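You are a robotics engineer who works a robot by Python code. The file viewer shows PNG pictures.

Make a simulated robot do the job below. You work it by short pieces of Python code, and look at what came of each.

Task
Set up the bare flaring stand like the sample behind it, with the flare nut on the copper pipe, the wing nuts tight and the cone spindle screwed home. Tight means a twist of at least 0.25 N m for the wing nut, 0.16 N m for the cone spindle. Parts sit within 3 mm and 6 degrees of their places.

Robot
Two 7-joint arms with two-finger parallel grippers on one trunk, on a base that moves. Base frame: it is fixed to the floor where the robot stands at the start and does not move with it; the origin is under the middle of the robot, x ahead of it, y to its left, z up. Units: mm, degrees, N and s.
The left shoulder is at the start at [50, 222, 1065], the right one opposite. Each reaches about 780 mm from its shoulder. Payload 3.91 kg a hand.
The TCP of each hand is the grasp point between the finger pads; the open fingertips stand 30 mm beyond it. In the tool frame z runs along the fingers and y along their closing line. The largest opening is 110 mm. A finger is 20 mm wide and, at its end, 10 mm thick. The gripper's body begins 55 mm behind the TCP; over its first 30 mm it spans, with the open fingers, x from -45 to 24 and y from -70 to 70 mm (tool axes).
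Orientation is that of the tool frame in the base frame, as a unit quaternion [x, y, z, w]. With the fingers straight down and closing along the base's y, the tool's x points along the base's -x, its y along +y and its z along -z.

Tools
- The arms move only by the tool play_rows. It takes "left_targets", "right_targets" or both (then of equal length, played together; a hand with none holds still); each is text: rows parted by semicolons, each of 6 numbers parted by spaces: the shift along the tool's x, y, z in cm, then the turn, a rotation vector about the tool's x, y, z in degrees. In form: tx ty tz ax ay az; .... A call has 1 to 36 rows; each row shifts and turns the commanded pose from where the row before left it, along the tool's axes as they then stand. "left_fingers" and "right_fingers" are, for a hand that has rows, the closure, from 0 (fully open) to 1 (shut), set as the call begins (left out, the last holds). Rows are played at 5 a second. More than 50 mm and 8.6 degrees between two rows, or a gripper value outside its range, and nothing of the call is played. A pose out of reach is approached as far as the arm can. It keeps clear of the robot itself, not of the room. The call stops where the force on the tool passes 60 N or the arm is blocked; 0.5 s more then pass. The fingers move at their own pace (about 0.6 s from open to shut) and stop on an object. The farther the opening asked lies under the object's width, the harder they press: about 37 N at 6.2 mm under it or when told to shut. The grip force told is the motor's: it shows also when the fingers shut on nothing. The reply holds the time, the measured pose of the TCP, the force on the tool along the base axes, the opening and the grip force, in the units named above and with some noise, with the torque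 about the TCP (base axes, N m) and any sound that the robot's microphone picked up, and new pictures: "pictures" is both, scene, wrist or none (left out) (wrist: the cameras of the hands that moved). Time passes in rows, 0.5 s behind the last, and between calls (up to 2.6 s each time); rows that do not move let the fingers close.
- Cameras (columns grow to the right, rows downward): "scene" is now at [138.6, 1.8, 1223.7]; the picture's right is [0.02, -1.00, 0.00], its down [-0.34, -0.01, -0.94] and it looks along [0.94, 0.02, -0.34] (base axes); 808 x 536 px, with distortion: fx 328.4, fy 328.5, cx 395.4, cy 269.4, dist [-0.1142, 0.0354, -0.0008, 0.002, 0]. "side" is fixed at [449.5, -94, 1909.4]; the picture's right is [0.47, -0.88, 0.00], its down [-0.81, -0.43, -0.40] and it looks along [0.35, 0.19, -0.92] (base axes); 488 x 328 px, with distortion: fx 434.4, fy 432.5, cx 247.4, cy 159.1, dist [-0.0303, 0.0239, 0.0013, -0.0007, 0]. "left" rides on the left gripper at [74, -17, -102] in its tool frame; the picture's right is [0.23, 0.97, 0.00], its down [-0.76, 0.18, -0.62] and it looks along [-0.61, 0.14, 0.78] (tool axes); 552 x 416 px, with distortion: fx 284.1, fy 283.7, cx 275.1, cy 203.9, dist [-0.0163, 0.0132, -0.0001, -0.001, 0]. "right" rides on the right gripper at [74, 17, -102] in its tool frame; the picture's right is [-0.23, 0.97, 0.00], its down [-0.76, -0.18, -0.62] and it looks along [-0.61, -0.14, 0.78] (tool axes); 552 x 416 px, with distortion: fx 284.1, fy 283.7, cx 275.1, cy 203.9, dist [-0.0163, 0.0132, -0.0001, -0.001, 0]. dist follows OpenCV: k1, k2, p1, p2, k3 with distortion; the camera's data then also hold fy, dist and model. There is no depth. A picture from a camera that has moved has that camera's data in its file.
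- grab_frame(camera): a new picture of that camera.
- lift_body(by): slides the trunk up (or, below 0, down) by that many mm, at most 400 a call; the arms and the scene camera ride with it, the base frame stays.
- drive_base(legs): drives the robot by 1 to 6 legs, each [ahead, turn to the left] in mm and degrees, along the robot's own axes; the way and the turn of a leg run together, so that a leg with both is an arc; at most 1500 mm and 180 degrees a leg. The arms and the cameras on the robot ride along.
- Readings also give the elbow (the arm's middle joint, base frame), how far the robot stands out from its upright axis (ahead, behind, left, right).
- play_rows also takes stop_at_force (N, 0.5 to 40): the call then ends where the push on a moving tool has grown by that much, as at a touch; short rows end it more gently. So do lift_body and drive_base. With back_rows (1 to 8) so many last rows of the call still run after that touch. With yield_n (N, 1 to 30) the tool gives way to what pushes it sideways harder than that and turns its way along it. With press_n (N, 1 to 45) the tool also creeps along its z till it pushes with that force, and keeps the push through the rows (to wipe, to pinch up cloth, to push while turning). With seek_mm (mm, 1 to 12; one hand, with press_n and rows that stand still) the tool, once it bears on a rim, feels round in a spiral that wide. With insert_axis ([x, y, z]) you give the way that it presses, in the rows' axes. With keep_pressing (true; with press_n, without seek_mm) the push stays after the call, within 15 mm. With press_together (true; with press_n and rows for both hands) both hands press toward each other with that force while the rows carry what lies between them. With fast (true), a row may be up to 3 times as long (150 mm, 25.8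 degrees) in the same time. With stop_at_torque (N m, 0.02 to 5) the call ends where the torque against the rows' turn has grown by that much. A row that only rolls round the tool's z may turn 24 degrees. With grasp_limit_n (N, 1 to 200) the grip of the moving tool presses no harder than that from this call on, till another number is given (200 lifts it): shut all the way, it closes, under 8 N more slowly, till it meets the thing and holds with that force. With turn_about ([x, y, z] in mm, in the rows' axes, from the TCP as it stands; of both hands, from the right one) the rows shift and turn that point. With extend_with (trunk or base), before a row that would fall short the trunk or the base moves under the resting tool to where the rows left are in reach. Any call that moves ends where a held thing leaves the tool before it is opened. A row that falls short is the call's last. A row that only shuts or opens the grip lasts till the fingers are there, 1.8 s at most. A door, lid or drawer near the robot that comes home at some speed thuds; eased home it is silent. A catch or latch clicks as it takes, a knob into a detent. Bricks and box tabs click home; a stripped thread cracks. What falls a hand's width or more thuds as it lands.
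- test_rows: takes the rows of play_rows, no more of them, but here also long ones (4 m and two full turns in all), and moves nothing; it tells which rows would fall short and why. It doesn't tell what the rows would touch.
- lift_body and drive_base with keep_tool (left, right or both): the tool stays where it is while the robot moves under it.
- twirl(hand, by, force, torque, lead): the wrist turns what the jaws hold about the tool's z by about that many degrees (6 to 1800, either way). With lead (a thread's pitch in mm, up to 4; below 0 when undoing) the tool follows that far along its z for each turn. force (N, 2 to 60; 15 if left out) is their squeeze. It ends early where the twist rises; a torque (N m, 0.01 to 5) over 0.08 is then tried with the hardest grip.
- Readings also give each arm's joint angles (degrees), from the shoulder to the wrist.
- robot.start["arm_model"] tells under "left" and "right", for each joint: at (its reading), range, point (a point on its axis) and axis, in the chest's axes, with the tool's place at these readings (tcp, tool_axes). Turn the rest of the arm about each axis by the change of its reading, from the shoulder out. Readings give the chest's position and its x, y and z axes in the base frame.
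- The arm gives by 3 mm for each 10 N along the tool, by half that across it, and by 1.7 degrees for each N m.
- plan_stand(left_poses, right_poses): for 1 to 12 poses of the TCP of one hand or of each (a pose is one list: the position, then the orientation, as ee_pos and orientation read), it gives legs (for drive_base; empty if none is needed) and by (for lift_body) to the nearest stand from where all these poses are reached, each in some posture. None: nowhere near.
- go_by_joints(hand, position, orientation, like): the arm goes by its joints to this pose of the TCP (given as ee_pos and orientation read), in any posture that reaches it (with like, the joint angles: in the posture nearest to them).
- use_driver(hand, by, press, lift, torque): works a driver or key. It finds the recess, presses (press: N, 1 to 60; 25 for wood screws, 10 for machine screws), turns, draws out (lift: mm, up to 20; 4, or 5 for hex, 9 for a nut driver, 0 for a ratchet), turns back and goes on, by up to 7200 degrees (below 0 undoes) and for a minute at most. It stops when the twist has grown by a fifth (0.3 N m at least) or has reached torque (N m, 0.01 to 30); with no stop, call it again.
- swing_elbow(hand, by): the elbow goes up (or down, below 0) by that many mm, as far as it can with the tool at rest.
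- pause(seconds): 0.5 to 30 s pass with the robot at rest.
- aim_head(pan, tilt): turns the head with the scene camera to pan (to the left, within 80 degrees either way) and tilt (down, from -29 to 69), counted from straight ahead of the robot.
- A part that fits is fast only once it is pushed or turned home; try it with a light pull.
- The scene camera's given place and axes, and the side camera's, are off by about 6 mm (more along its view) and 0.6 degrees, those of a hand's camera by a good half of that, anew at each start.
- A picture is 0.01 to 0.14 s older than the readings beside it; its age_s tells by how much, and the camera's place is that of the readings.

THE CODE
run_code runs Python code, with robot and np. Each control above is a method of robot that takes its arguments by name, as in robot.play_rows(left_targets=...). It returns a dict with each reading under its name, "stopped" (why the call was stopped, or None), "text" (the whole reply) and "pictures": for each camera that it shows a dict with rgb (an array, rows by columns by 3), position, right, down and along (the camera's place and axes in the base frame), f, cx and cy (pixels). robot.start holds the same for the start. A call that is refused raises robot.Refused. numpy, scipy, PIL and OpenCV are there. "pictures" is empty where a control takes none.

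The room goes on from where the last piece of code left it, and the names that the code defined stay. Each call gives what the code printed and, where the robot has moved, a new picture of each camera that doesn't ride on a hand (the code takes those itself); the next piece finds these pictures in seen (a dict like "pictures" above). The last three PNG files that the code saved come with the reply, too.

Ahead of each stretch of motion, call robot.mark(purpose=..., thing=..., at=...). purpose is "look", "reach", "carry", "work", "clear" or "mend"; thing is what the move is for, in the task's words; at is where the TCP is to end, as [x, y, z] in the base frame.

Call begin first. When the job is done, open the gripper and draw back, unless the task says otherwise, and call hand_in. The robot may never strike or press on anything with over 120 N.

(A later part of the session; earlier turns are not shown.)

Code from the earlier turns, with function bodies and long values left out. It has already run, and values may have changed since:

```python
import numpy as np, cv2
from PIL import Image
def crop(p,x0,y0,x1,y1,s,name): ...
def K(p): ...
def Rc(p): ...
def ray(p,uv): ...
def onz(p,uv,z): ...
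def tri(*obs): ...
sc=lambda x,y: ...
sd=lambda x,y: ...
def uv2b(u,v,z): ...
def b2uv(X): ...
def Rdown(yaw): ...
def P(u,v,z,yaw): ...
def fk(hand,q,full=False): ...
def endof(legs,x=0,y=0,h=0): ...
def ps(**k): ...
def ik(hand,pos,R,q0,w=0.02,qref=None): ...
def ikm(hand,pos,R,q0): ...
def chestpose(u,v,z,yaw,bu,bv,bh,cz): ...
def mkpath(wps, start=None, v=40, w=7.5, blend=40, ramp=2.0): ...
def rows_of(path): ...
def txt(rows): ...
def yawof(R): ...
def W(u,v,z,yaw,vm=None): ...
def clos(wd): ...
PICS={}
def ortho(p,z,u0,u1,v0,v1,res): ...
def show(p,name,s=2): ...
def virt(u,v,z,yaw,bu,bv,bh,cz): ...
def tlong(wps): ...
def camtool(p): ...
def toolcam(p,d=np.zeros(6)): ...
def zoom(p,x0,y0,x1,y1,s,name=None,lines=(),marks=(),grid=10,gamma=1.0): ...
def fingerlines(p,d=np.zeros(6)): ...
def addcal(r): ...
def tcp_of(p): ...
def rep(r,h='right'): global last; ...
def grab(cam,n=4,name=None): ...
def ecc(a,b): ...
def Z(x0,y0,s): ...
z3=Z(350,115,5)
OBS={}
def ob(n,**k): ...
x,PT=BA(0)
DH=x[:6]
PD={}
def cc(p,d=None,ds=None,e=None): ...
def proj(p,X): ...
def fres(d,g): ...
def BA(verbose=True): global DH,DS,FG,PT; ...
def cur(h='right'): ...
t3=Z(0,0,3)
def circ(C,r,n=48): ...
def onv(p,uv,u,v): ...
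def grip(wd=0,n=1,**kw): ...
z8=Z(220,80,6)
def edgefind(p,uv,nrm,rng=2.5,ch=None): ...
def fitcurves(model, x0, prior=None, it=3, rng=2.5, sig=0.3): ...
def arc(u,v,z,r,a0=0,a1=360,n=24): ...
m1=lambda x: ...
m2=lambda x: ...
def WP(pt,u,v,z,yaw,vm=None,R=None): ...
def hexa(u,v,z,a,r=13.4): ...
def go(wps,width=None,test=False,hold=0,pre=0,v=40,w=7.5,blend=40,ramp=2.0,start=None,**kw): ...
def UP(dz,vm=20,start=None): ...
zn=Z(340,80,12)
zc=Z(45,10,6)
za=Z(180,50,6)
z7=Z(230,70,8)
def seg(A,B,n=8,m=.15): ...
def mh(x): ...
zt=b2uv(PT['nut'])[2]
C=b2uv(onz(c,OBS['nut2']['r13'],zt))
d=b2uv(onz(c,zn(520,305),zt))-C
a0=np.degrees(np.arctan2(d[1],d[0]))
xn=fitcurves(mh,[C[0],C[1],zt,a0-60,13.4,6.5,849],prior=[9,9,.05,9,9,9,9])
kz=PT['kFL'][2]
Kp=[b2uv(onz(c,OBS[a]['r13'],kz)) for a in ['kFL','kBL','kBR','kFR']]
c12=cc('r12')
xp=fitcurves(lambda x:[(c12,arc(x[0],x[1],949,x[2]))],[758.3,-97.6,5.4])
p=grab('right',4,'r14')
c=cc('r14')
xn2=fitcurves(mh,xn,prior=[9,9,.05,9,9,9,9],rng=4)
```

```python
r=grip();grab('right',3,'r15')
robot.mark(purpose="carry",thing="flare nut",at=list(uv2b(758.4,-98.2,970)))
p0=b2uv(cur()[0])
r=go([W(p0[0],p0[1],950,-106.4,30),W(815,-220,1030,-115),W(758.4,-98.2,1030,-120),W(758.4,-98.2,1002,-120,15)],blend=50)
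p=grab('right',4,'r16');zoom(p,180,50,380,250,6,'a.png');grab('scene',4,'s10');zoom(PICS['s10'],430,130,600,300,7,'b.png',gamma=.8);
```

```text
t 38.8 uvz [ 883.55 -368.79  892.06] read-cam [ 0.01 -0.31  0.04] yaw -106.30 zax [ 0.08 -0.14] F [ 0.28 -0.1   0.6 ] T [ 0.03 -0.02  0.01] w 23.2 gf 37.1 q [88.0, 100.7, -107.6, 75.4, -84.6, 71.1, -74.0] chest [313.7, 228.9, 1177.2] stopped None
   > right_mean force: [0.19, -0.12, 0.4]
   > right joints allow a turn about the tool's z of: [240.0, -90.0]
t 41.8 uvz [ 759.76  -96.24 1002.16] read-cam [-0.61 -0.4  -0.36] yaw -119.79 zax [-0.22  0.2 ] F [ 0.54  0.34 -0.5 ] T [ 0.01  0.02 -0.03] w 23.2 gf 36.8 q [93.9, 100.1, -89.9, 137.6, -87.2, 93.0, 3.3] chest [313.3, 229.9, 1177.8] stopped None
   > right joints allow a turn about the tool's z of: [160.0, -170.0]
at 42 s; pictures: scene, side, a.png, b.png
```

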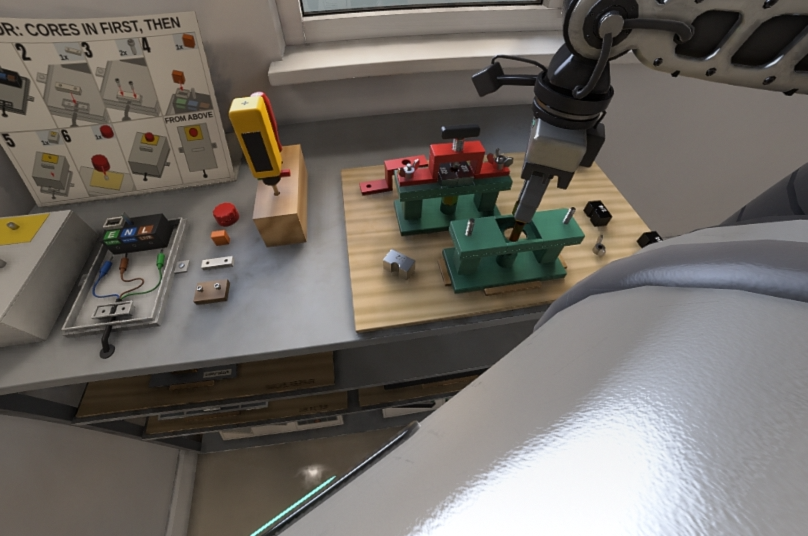

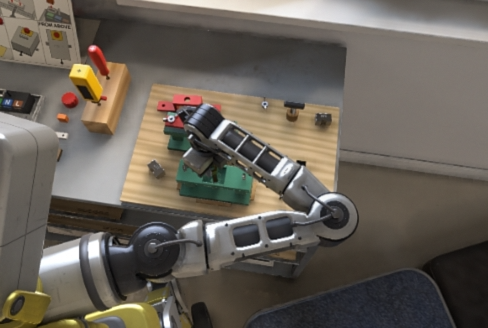

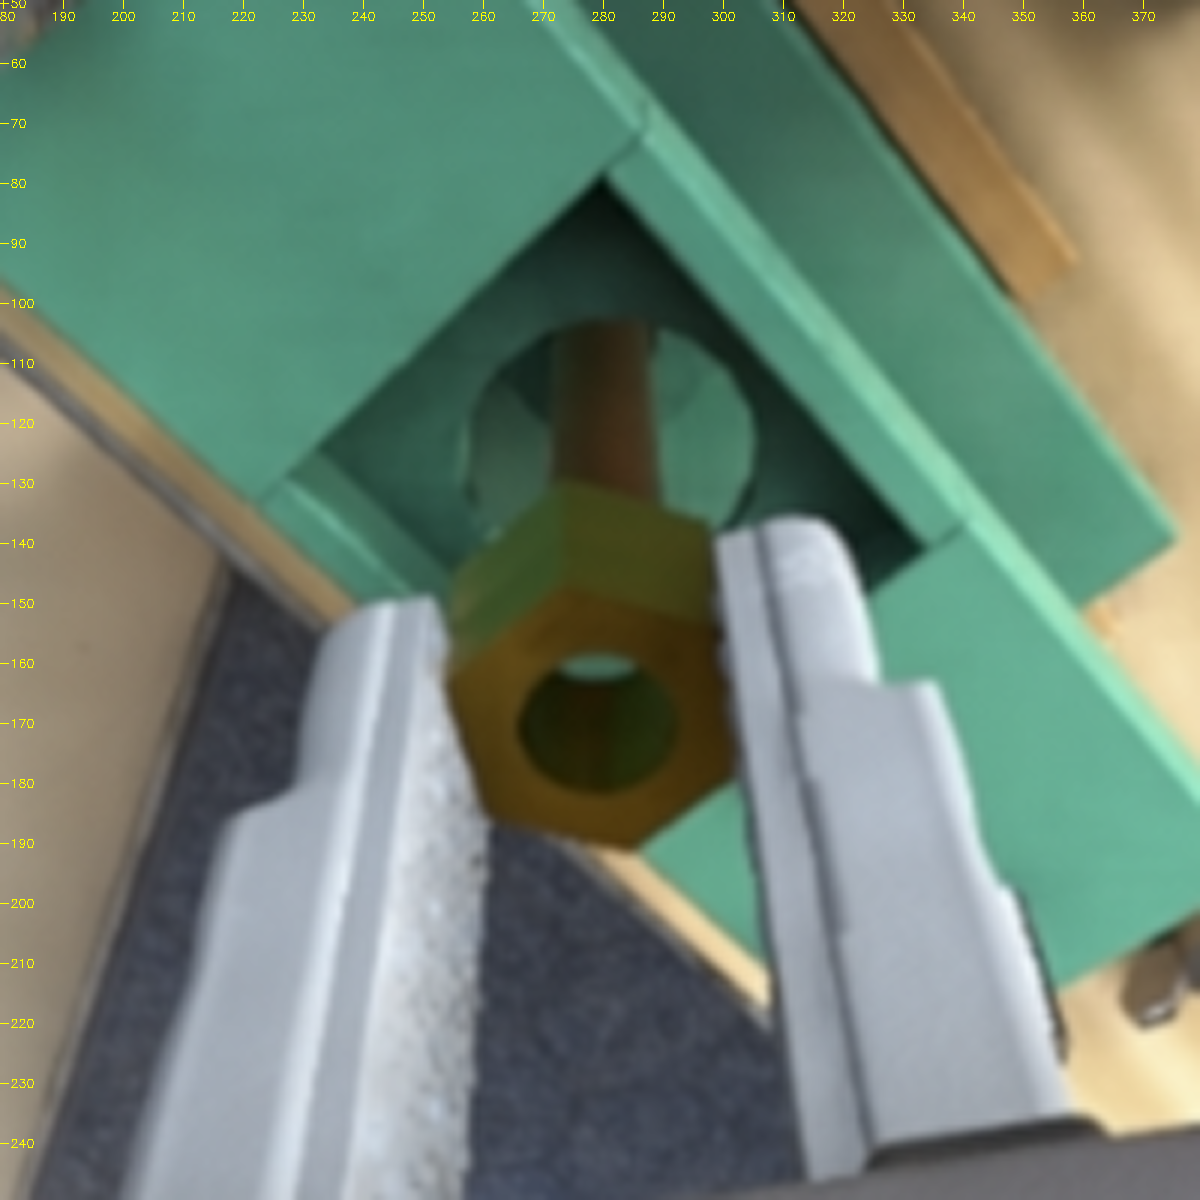

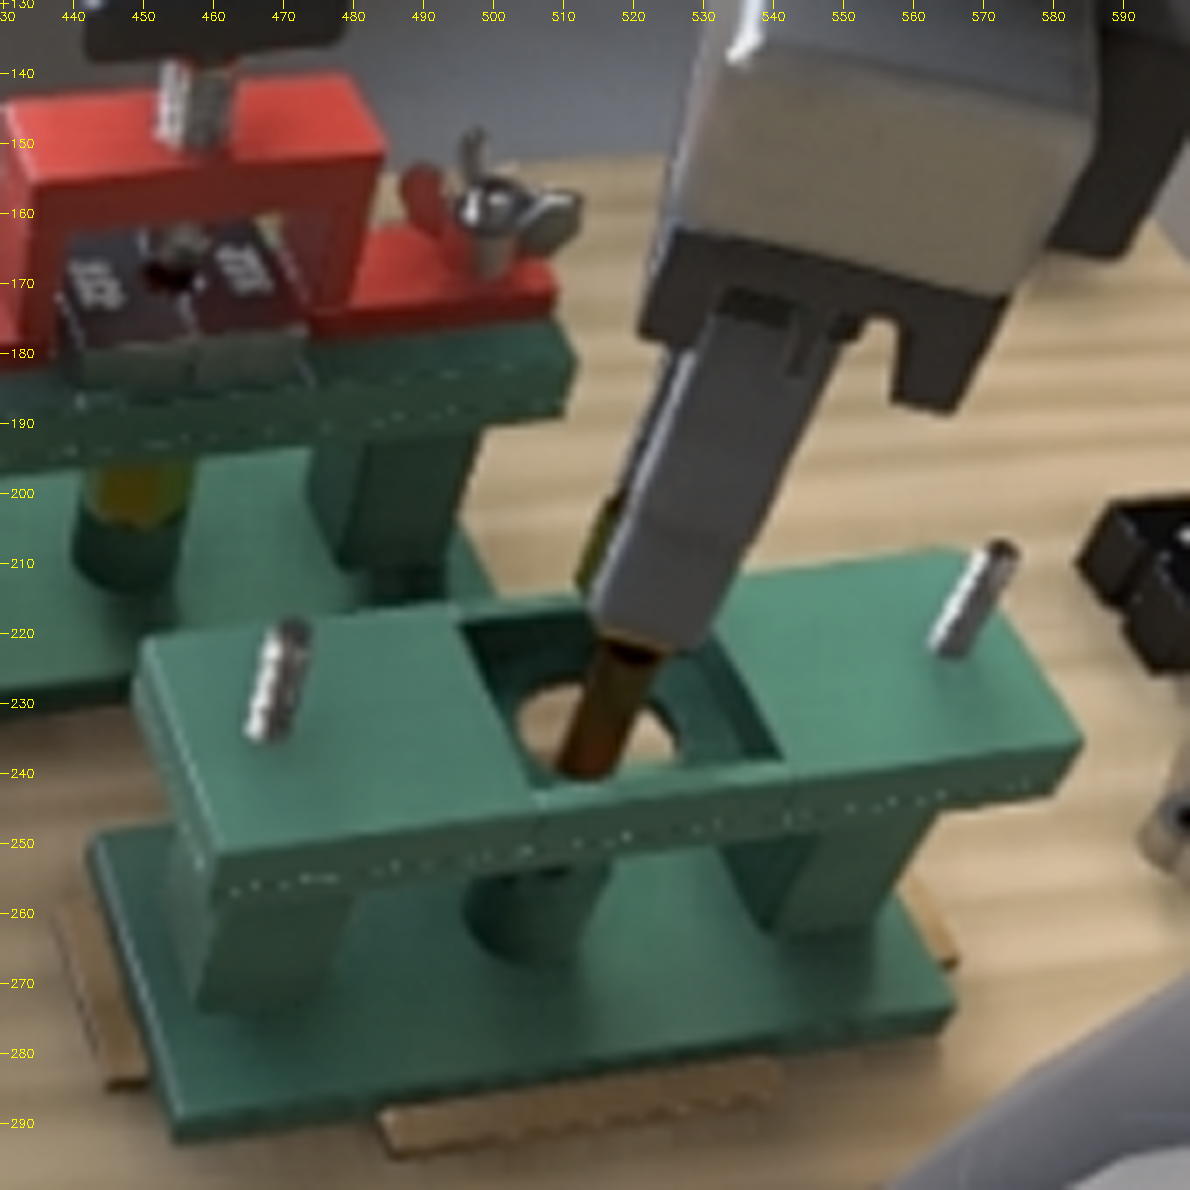

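```python
ob('r16',pFL=za(287,479),pBL=za(603,172),pBR=za(930,548),bBR=za(1180,540))
ob('r14',nut2=Z(200,100,8)(651,568))
ob('r12',pipe2=za(590,549))
zoom(PICS['s9'],490,205,545,260,14,'b.png',gamma=.7)
BA(False)
for a in ['sock','pFL','pFR','pBL','pBR','sL','sR','nut2']: print(a,b2uv(PT[a]))
c=cc('r16');c12=cc('r12');s9=cc('s9');P_,R_=c['T'];print(b2uv(P_),yawof(R_),PD['r16'])
def sil(c_,A,B,rad,n=8):
    A=np.array(A);B=np.array(B);out=[]
    for s in (-1,1):
        Q=seg(A,B,n,0);v_=Q-c_['position'];N=np.cross(B-A,v_);N/=np.linalg.norm(N,axis=1)[:,None];out.append((c_,Q+s*rad*N))
    return out
So=PT['sock']
def mp(x):
    T=uv2b(*x[:3]);f=lambda t:So+(T-So)*t
    return sil(c,f(.25),f(.65),x[3])+sil(c12,f(.3),f(.95),x[3])+[(c12,arc(*x[:3],x[3],190,330,10))]
xp=fitcurves(mp,[758.4,-98.2,949,6],prior=[9,9,1,1]);print('pipe',xp,fitcurves.info)
ct=toolcam(PICS['r16'],DH)
def tarc(x,y,z,r,a0=0,a1=360,n=24):
    a=np.radians(np.linspace(a0,a1,n));return np.c_[x+r*np.cos(a),y+r*np.sin(a),z+0*a]
zz=cc('r14')['T'][0][2]-PT['nut2'][2];print('nut z in tool',zz)
xh=fitcurves(lambda x:[(ct,tarc(x[0],x[1],zz,x[2]))],[0,0,6.8]);print(xh,fitcurves.info)
nutT=np.array([xh[0],xh[1],zz+20.5]);print('nut bottom',b2uv(P_+R_.apply(nutT)))
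zoom(s9,490,205,545,260,14,'b.png',[proj(s9,arc(*xp))],gamma=.7);
```

```text
cost 100.13763220217533 rms 0.28630992628076707 finger [-0.18  0.44 -0.61  0.28  0.25  0.73 -0.08 -0.05  0.14  0.09  0.6  -1.56
  0.21 -0.74  0.96 -0.18 -0.28 -0.22 -0.94  0.51 -0.16  0.06]
[ 2.14 -1.4  -1.51  0.19 -0.12 -0.02  3.43  3.08 10.99  0.17 -0.25  0.52
  1.01 -0.16  0.06] [0.34 0.21 0.7  0.08 0.1  0.08 1.13 1.56 1.26 0.15 0.11 0.12 0.16 0.09
 0.49]
sock [758.66 -97.66 886.6 ]
pFL [736.77 -71.88 937.94]
pFR [ 736.32 -123.91  937.68]
pBL [781.38 -71.9  938.16]
pBR [ 781.24 -123.89  937.84]
sL [758.59 -25.46 966.11]
sR [ 758.52 -169.86  964.98]
nut2 [ 884.44 -368.43  872.09]
[ 758.67  -96.02 1002.03] -119.80576467933102 [-1.1  -0.15 -0.13 -0.01  0.01 -0.02]
pipe [758.88 -96.66 951.31   5.96] (0.43, [0.88, 1.0, 1.0, 1.0, 1.0])
nut z in tool 19.06679816149358
[0.55 0.04 6.74] (0.34, [1.0])
nut bottom [758.82 -95.43 962.46]
at 42 s; pictures: b.png
```

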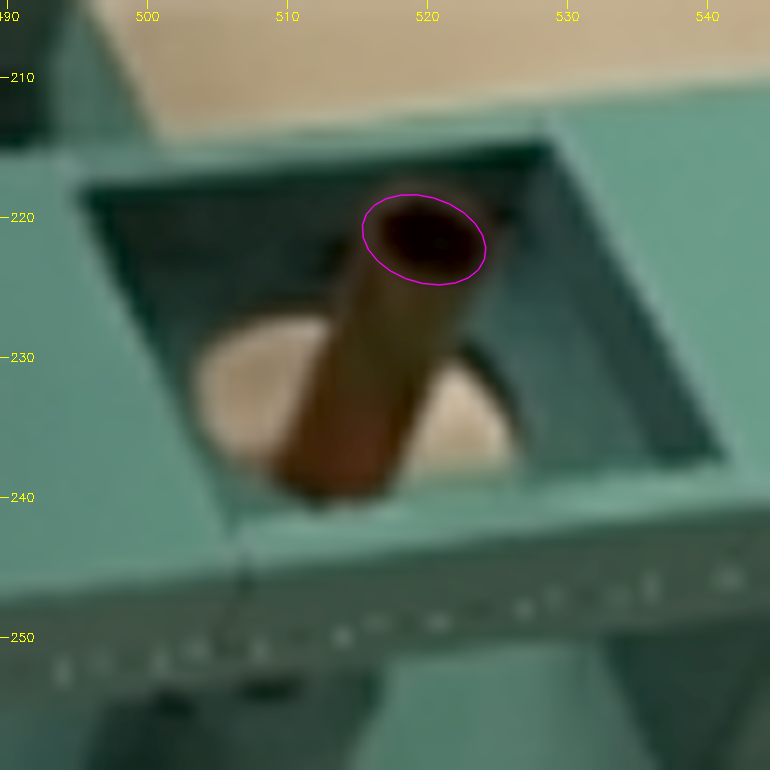

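```python
nutT=np.array([0.35,0,40.])
r=go([WP(nutT,758.7,-97.3,955,-120,4),WP(nutT,758.7,-97.3,930,-120,4)],start=c['T'],stop_at_force=4,ramp=1,blend=2)
p=grab('right',4,'r17');zoom(p,180,50,380,250,6,'a.png');
```

```text
t 43.9 uvz [758.1  -98.71 970.57] read-cam [ 0.22 -0.6  -0.07] yaw -120.28 zax [0.33 0.15] F [-0.22  0.29 -1.3 ] T [-0.01 -0.02  0.  ] w 23.2 gf 36.8 q [89.5, 100.8, -94.0, 138.1, -93.4, 86.7, 3.6] chest [313.3, 229.8, 1177.7] stopped None
   > right joints allow a turn about the tool's z of: [160.0, -170.0]
at 44 s; pictures: scene, side, a.png
```

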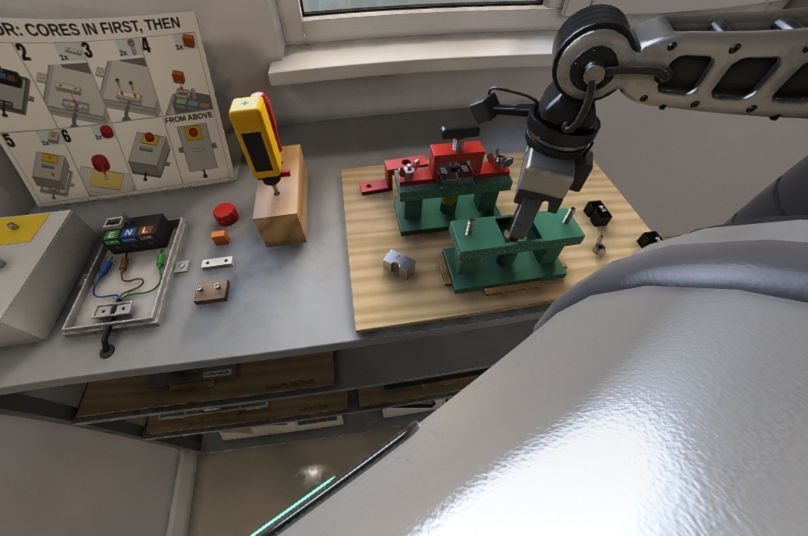

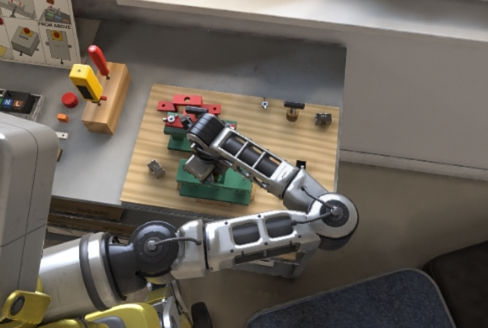

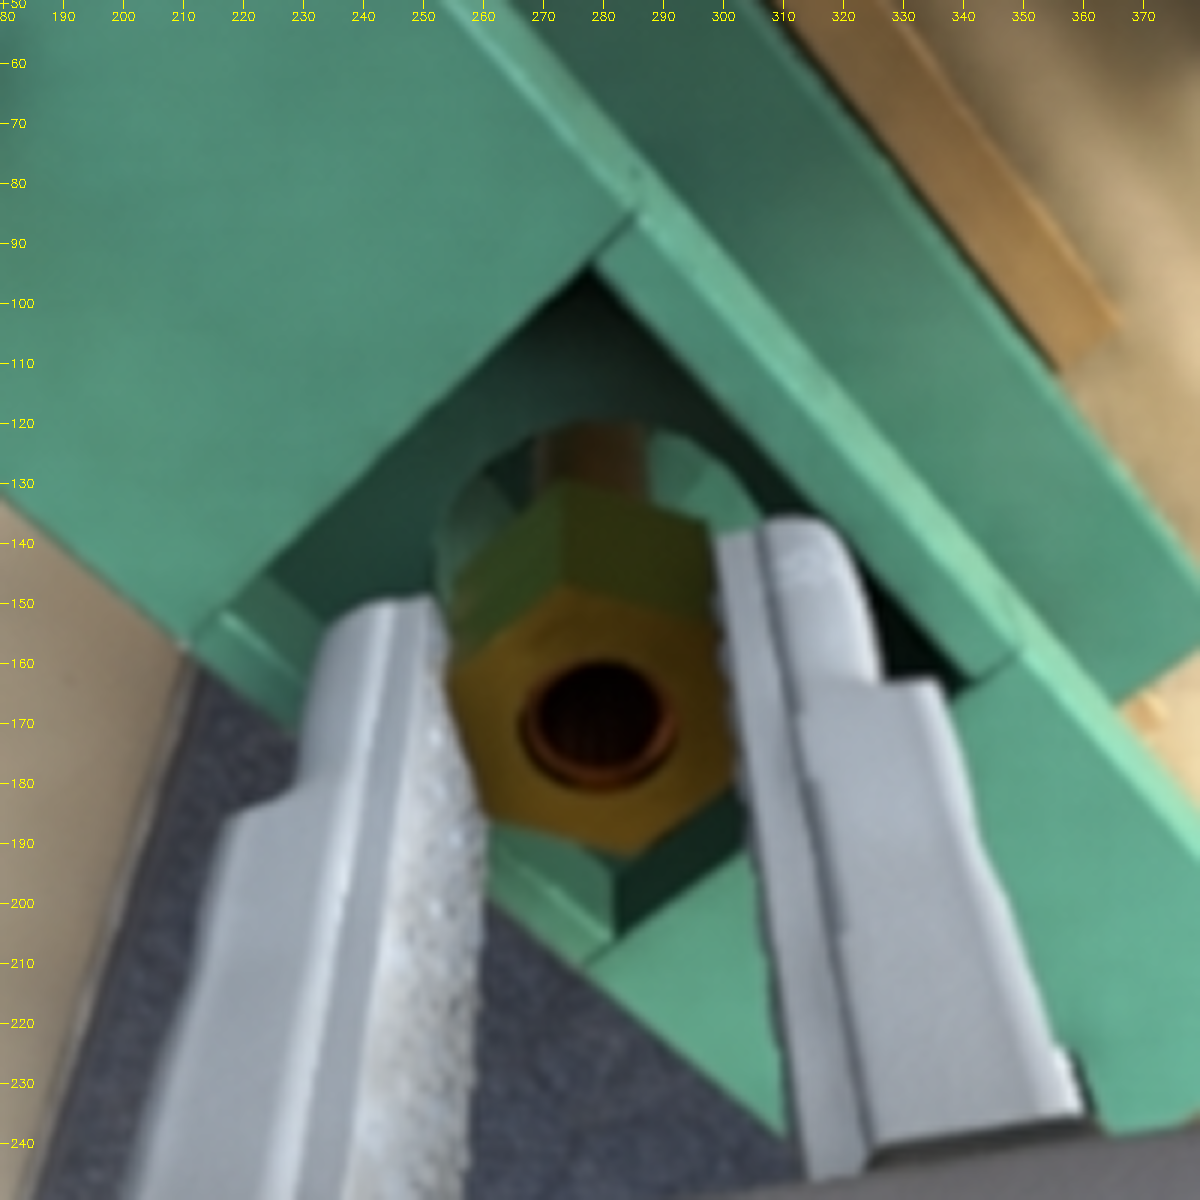

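```python
robot.mark(purpose="clear",thing="flare nut",at=list(uv2b(758.5,-98,1012)))
r=go([UP(42)],width=56,pre=2)
p=grab('right',4,'r18');zoom(p,180,50,380,250,5,'a.png',gamma=.8);grab('scene',4,'s11')
c4=cc('r4');DLc=[b2uv(onz(c4,t3(*uv),874)) for uv in [(877,180),(929,215),(874,305),(826,274)]];print(DLc,np.mean(DLc,0))
d=DLc[0]-DLc[3]+DLc[1]-DLc[2];print('long axis',np.degrees(np.arctan2(d[1],d[0])))
def boxlines(c_,T,x0,x1,y0,y1,z0,z1):
    P_,R_=T;L=[]
    for z in (z0,z1): L.append([[x0,y0,z],[x1,y0,z],[x1,y1,z],[x0,y1,z],[x0,y0,z]])
    for x in (x0,x1):
        for y in (y0,y1): L.append([[x,y,z0],[x,y,z1]])
    return [proj(c_,P_+R_.apply(l)) for l in L]
ims=[]
for sn,rn,bx in [('s7','r11',(440,70,640,260)),('s11','r18',(440,40,640,230)),('s5','r7',(530,20,730,210))]:
    ims.append(zoom(cc(sn),*bx,3,None,boxlines(cc(sn),cc(rn)['T'],-45,24,-62,62,-55,-115)+boxlines(cc(sn),cc(rn)['T'],65,105,0,40,-90,-130),gamma=.7,grid=0))
Image.fromarray(np.hstack(ims)).save('b.png');zoom(PICS['s11'],430,180,600,300,7,'c.png',gamma=.7);
```

```text
t 45.7 uvz [ 757.26  -97.86 1012.3 ] read-cam [0.04 0.18 0.3 ] yaw -120.36 zax [ 0.31 -0.11] F [-0.5   0.39 -0.5 ] T [-0.01 -0.01  0.02] w 56.2 gf 0.1 q [93.1, 100.5, -86.8, 138.1, -86.0, 94.6, 4.0] chest [313.3, 229.8, 1177.7] stopped None
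   > right joints allow a turn about the tool's z of: [160.0, -170.0]
[array([782.32,  89.72, 874.  ]), array([801.05,  72.42, 874.  ]), array([772.58,  40.48, 874.  ]), array([754.69,  57.71, 874.  ])] [777.66  65.08 874.  ]
long axis 48.74567981144959
at 46 s; pictures: scene, side, a.png, b.png, c.png
```

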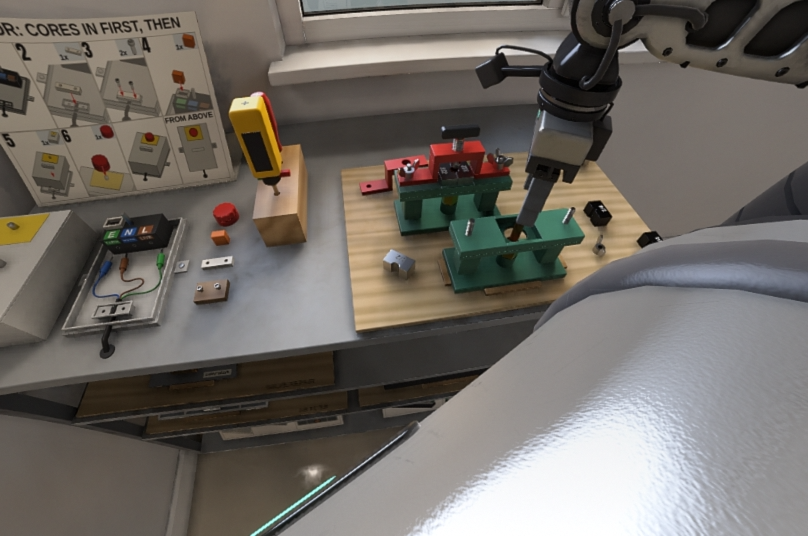

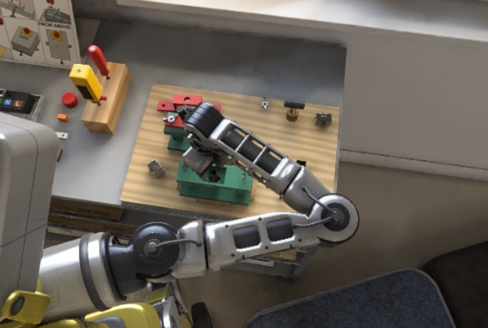

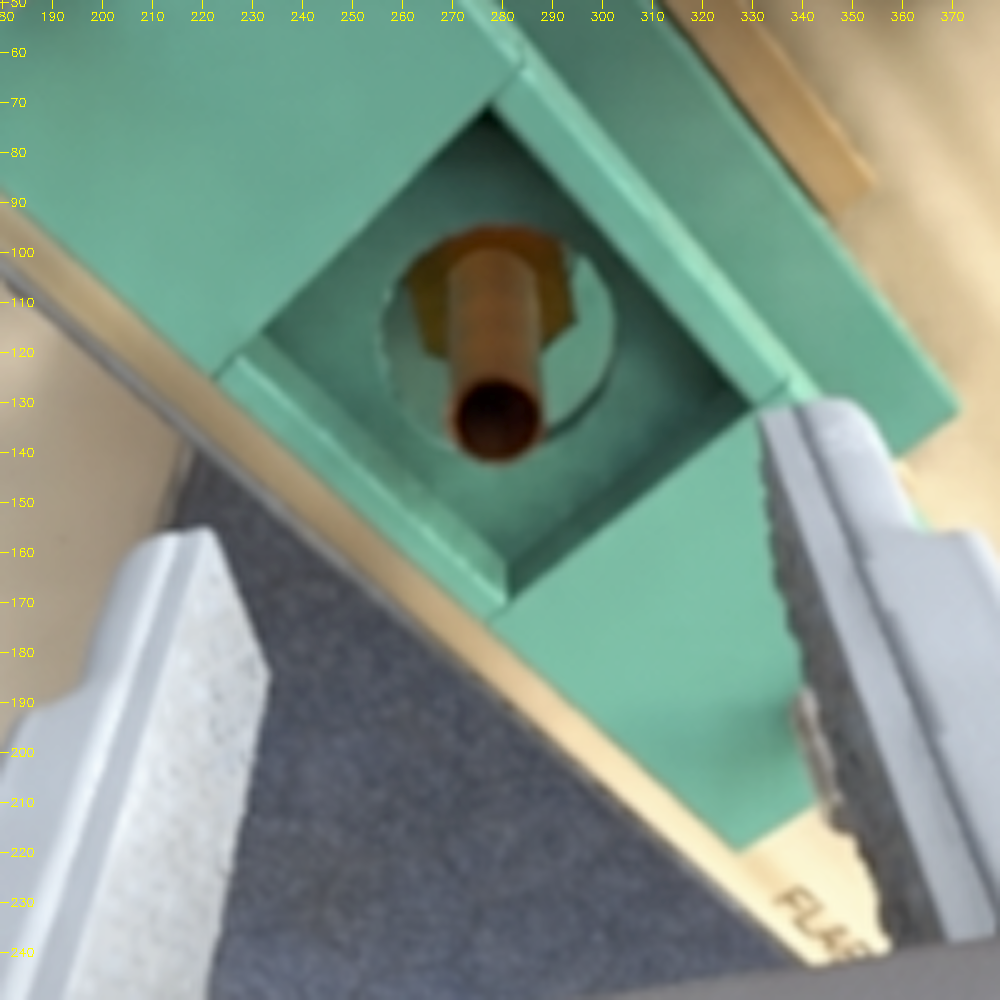

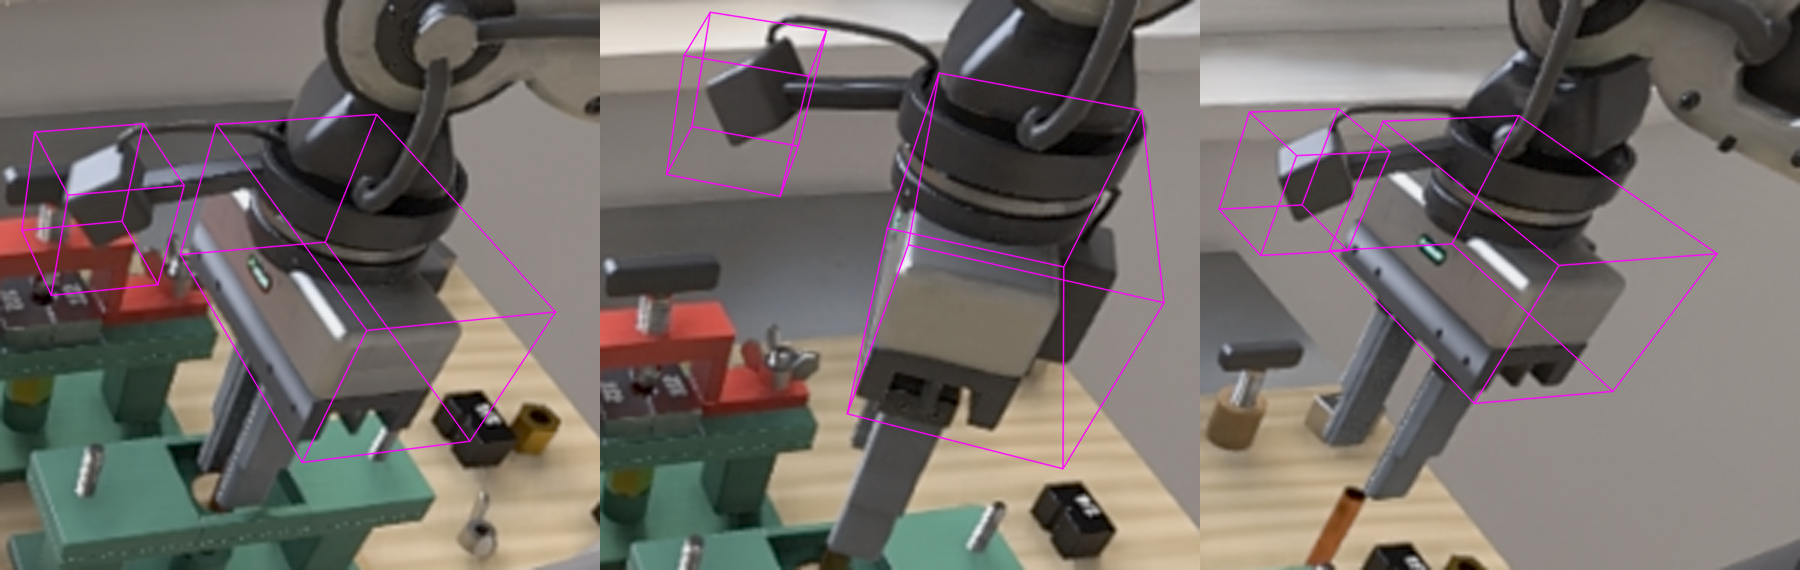

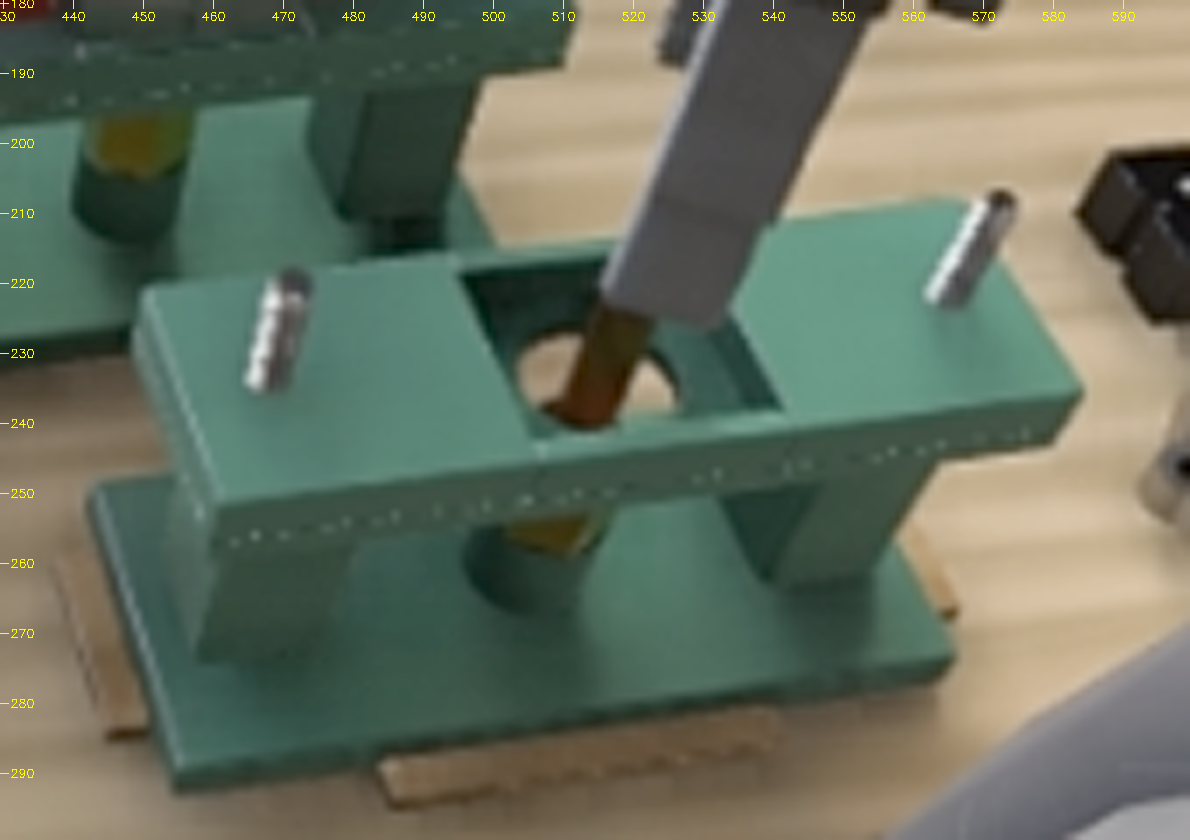

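```python
robot.mark(purpose="reach",thing="steel die half",at=list(uv2b(777.7,65.1,894.5)))
r=go([W(777.7,65.1,1016,-48),W(777.7,65.1,965,-41.3,30),W(777.7,65.1,922,-41.3,20)],blend=45)
p=grab('right',4,'r19');grab('scene',4,'s12');zoom(p,200,80,360,220,8,'a.png');zoom(PICS['s12'],360,215,440,295,12,'b.png');show(p,'c.png',2)
```

```text
t 49.0 uvz [779.01  65.14 920.31] read-cam [-0.15 -0.59  0.19] yaw -41.19 zax [-0.29 -0.19] F [ 0.69 -0.77  0.7 ] T [0.01 0.03 0.  ] w 56.2 gf 0.0 q [82.8, 60.9, -96.1, 125.4, -99.8, 82.2, -47.4] chest [313.6, 228.8, 1176.1] stopped None
   > right joints allow a turn about the tool's z of: [220.0, -120.0]
at 49 s; pictures: scene, side, a.png, b.png, c.png
```

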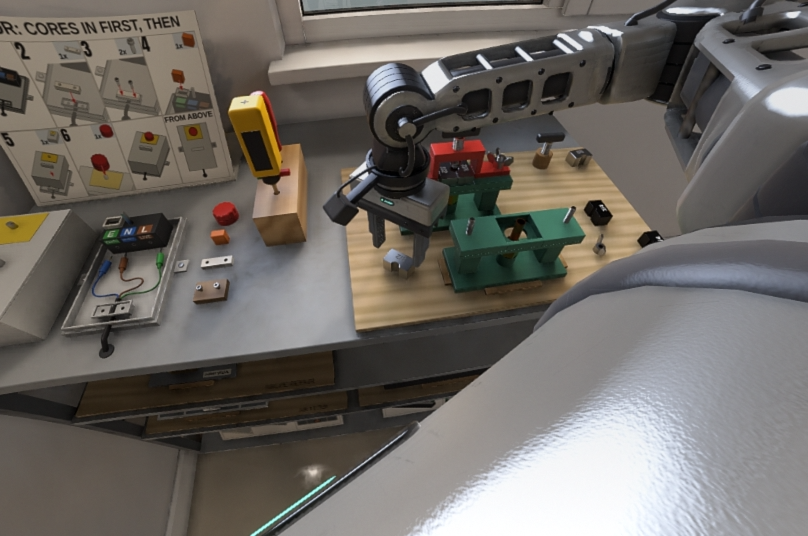

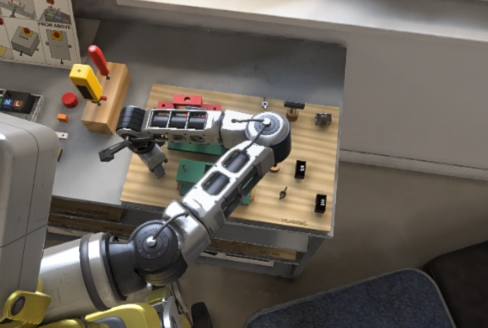

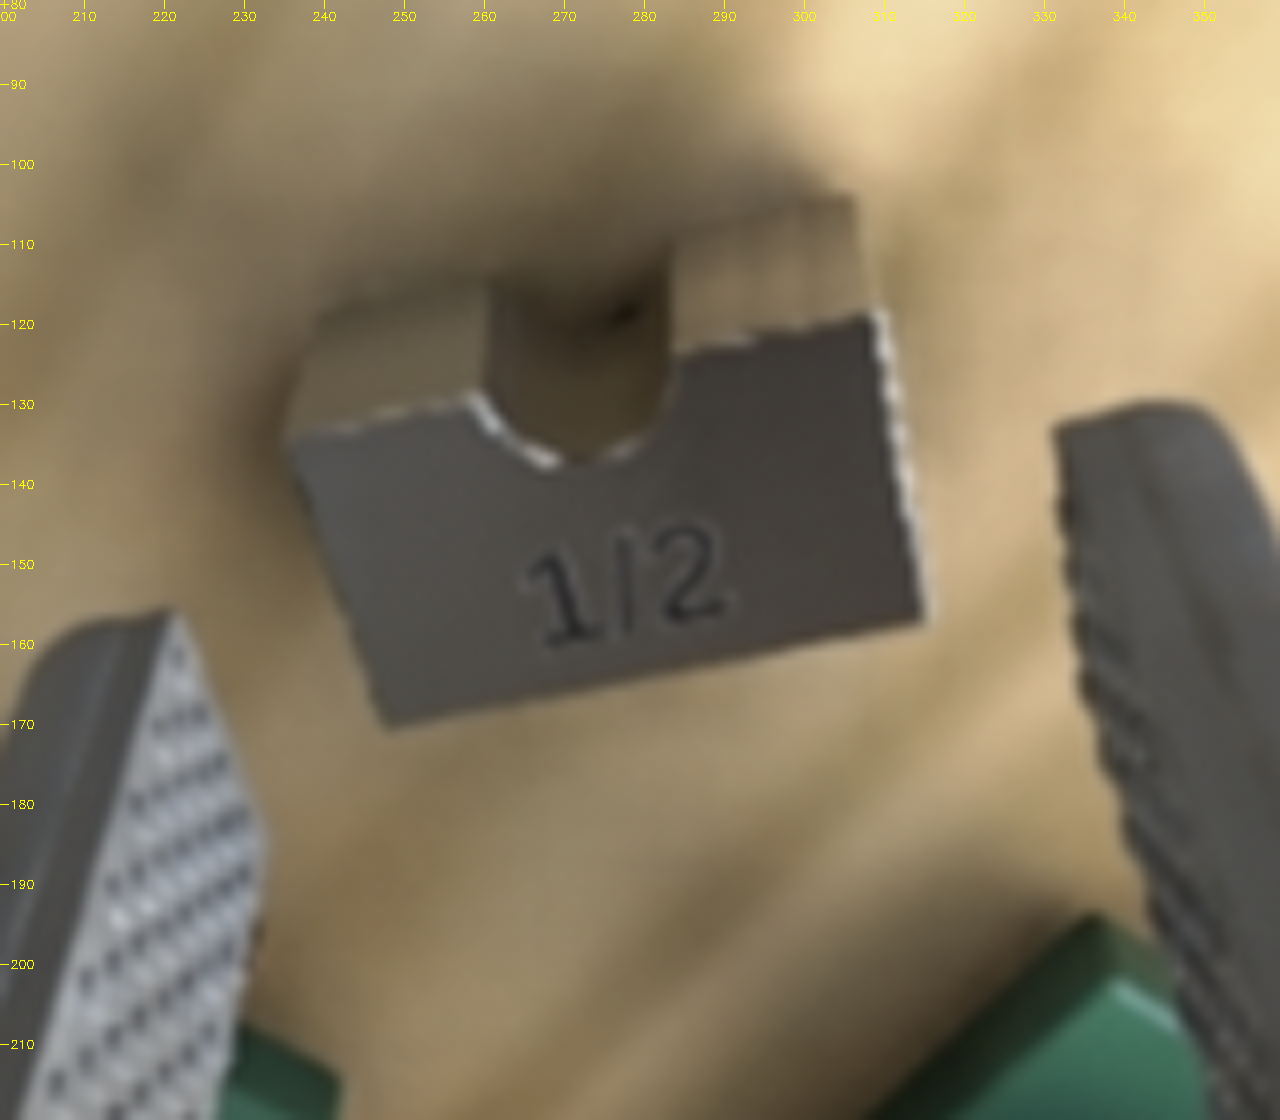

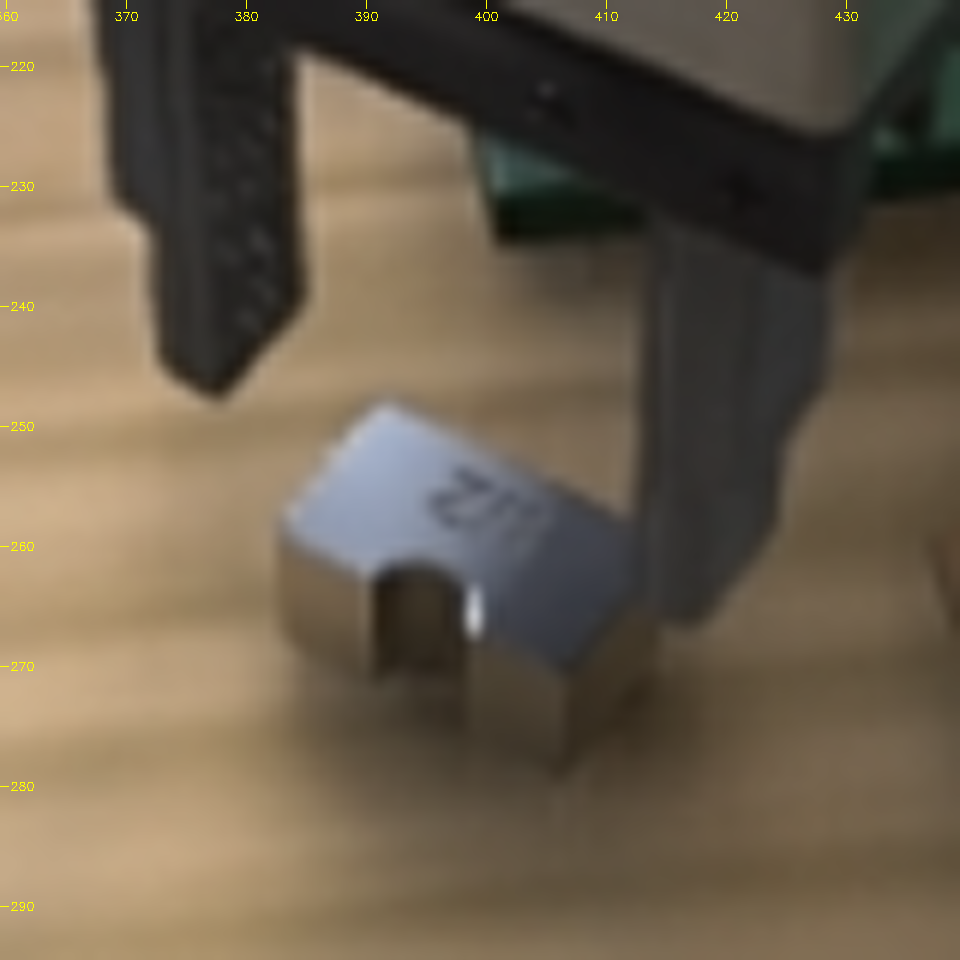

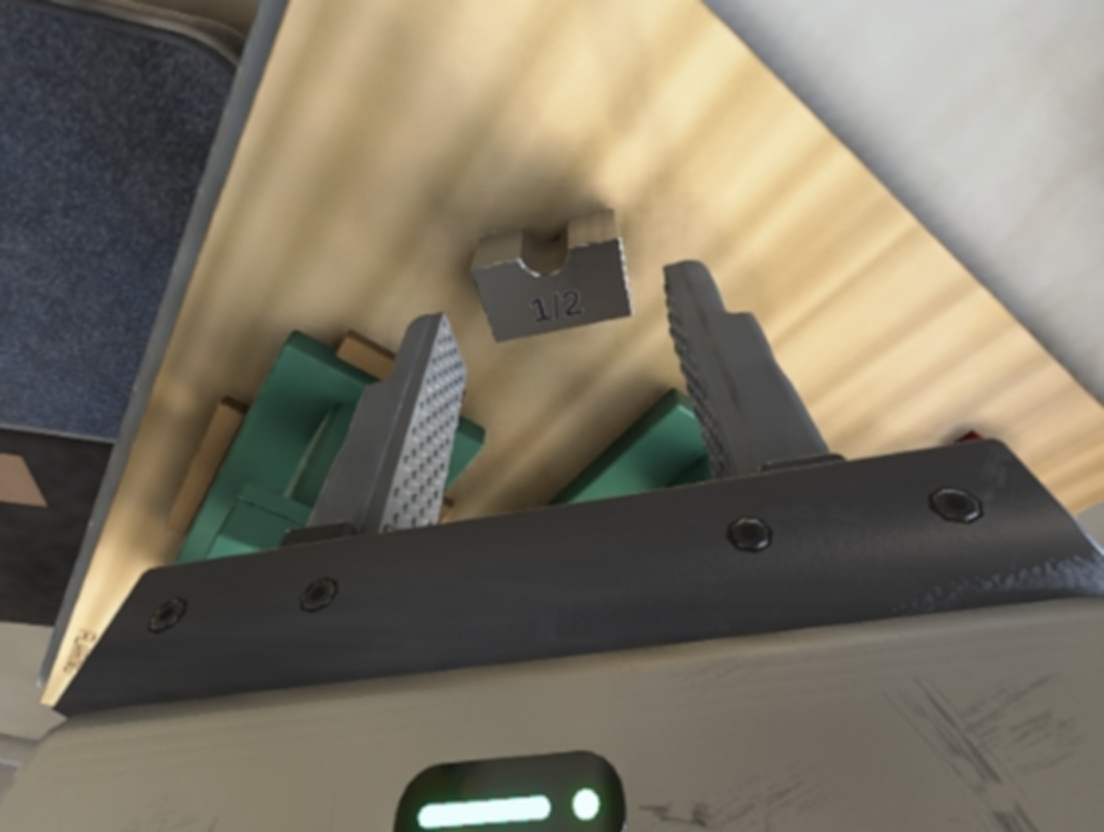

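```python
zd=Z(200,80,8);zs=Z(360,215,12);z18=Z(180,50,5)
ob('r19',LA=zd(283,436),LB=zd(886,307),LC=zd(939,624),LD=zd(384,733),LB0=zd(855,190))
ob('r4',LB=t3(877,177),LC=t3(930,214),LD=t3(874,305),LA=t3(826,274))
ob('s12',LB=zs(280,522),LC=zs(385,396),LA=zs(566,676),LB0=zs(281,632))
ob('s3',LB=z3(169,723),LC=z3(212,672),LD=z3(330,733),LA=z3(289,787),LB0=z3(170,768))
ob('r17',pFL=za(225,614),pBL=za(590,257),pBR=za(976,681),pFR=za(615,946))
ob('r18',pFL=z18(238,354),pBL=z18(489,100),pBR=z18(756,407),pFR=z18(508,606),tFR=z18(738,852),bBR=z18(961,410))
BA(False)
for a in ['sock','pFL','pFR','pBL','pBR','LA','LB','LC','LD','LB0']: print(a,b2uv(PT[a]))
c=cc('r19');Q=np.array([b2uv(PT[a]) for a in ['LA','LB','LC','LD']]);zt=Q[:,2].mean()
Q=np.array([b2uv(onz(c,OBS[a]['r19'],zt)) for a in ['LA','LB','LC','LD']]);d=Q[1]-Q[0]+Q[2]-Q[3];e=Q[0]-Q[3]+Q[1]-Q[2]
print(Q.mean(0),np.linalg.norm(d)/2,np.linalg.norm(e)/2,np.degrees(np.arctan2(d[1],d[0]))-90,np.degrees(np.arctan2(e[1],e[0]))-180,PD['r19'],b2uv(c['T'][0]))
```

```text
cost 115.69304217387456 rms 0.28490071286365576 finger [-0.16  0.41 -0.59  0.27  0.2   0.72 -0.15 -0.06  0.09  0.1   0.64 -1.59
  0.24 -0.75  1.05 -0.22 -0.31 -0.25 -0.89  0.48 -0.17  0.07]
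[ 2.07 -1.44 -1.3   0.18 -0.14 -0.03  3.52  3.28 10.57  0.16 -0.26  0.49
  0.96 -0.17  0.07] [0.33 0.21 0.67 0.07 0.09 0.07 1.08 1.5  1.12 0.15 0.11 0.12 0.15 0.09
 0.49]
sock [758.6  -97.87 886.4 ]
pFL [736.68 -72.08 937.76]
pFR [ 736.17 -124.19  937.73]
pBL [781.38 -72.03 937.91]
pBR [ 781.2  -124.14  937.62]
LA [754.41  57.85 875.88]
LB [782.21  90.03 876.99]
LC [801.31  73.23 875.71]
LD [772.94  41.26 875.82]
LB0 [781.52  90.04 855.49]
[777.71  65.64 876.1 ] 42.523165654855 24.89736727769834 -41.272080384072005 -41.13332904260366 [ 0.44  0.46  0.16  0.01 -0.   -0.02] [779.57  65.43 920.46]
at 49 s; pictures: none, as the robot has not moved
```

```python
r=go([W(777.7,65.6,909,-41.2,12),W(777.7,65.6,897.1,-41.2,10)],start=c['T'],blend=6)
grab('right',3,'r20')
r=grip();grab('right',4,'r21')
assert 38<r['right_grip_width']<44
robot.mark(purpose="carry",thing="steel die half",at=list(uv2b(758.8,-111,970)))
p0=b2uv(cur()[0])
r=go([W(p0[0],p0[1],945,-41.2,30),W(p0[0]-2,p0[1]-3,1032,-55),W(758.8,-111,1032,-90),W(758.8,-111,1002,-90,15)],blend=40)
p=grab('right',4,'r22');zoom(p,180,50,380,250,6,'a.png',gamma=.8);grab('scene',4,'s13');zoom(PICS['s13'],430,130,600,300,7,'b.png',gamma=.8);zoom(PICS['r21'],180,50,380,250,6,'c.png');
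```

```text
t 50.1 uvz [777.06  65.22 898.22] read-cam [ 0.03 -0.58 -0.62] yaw -41.21 zax [0.25 0.23] F [ 1.21  0.43 -0.7 ] T [-0.02  0.01 -0.03] w 56.2 gf 0.2 q [79.8, 60.5, -97.6, 125.0, -104.1, 79.3, -46.7] chest [313.6, 228.8, 1176.0] stopped None
   > right joints allow a turn about the tool's z of: [220.0, -120.0]
t 51.1 uvz [776.45  64.99 898.66] read-cam [ 0.23  0.32 -0.06] yaw -41.21 zax [0.34 0.31] F [1.05 0.59 0.8 ] T [ 0.04 -0.    0.01] w 42.4 gf 36.6 q [79.8, 60.7, -97.6, 125.1, -104.1, 79.3, -46.8] chest [313.6, 228.8, 1176.0] stopped None
   > right_mean force: [0.16, -0.04, -0.09]
   > right joints allow a turn about the tool's z of: [220.0, -120.0]
t 54.0 uvz [ 760.53 -110.01 1001.76] read-cam [-0.22 -0.9   0.64] yaw -89.87 zax [-0.19  0.07] F [-0.95 -0.3  -1.5 ] T [0.04 0.01 0.  ] w 42.4 gf 36.8 q [93.2, 102.7, -88.2, 136.9, -86.8, 93.9, -29.9] chest [313.5, 228.8, 1174.0] stopped None
   > right joints allow a turn about the tool's z of: [200.0, -140.0]
at 54 s; pictures: scene, side, a.png, b.png, c.png
```

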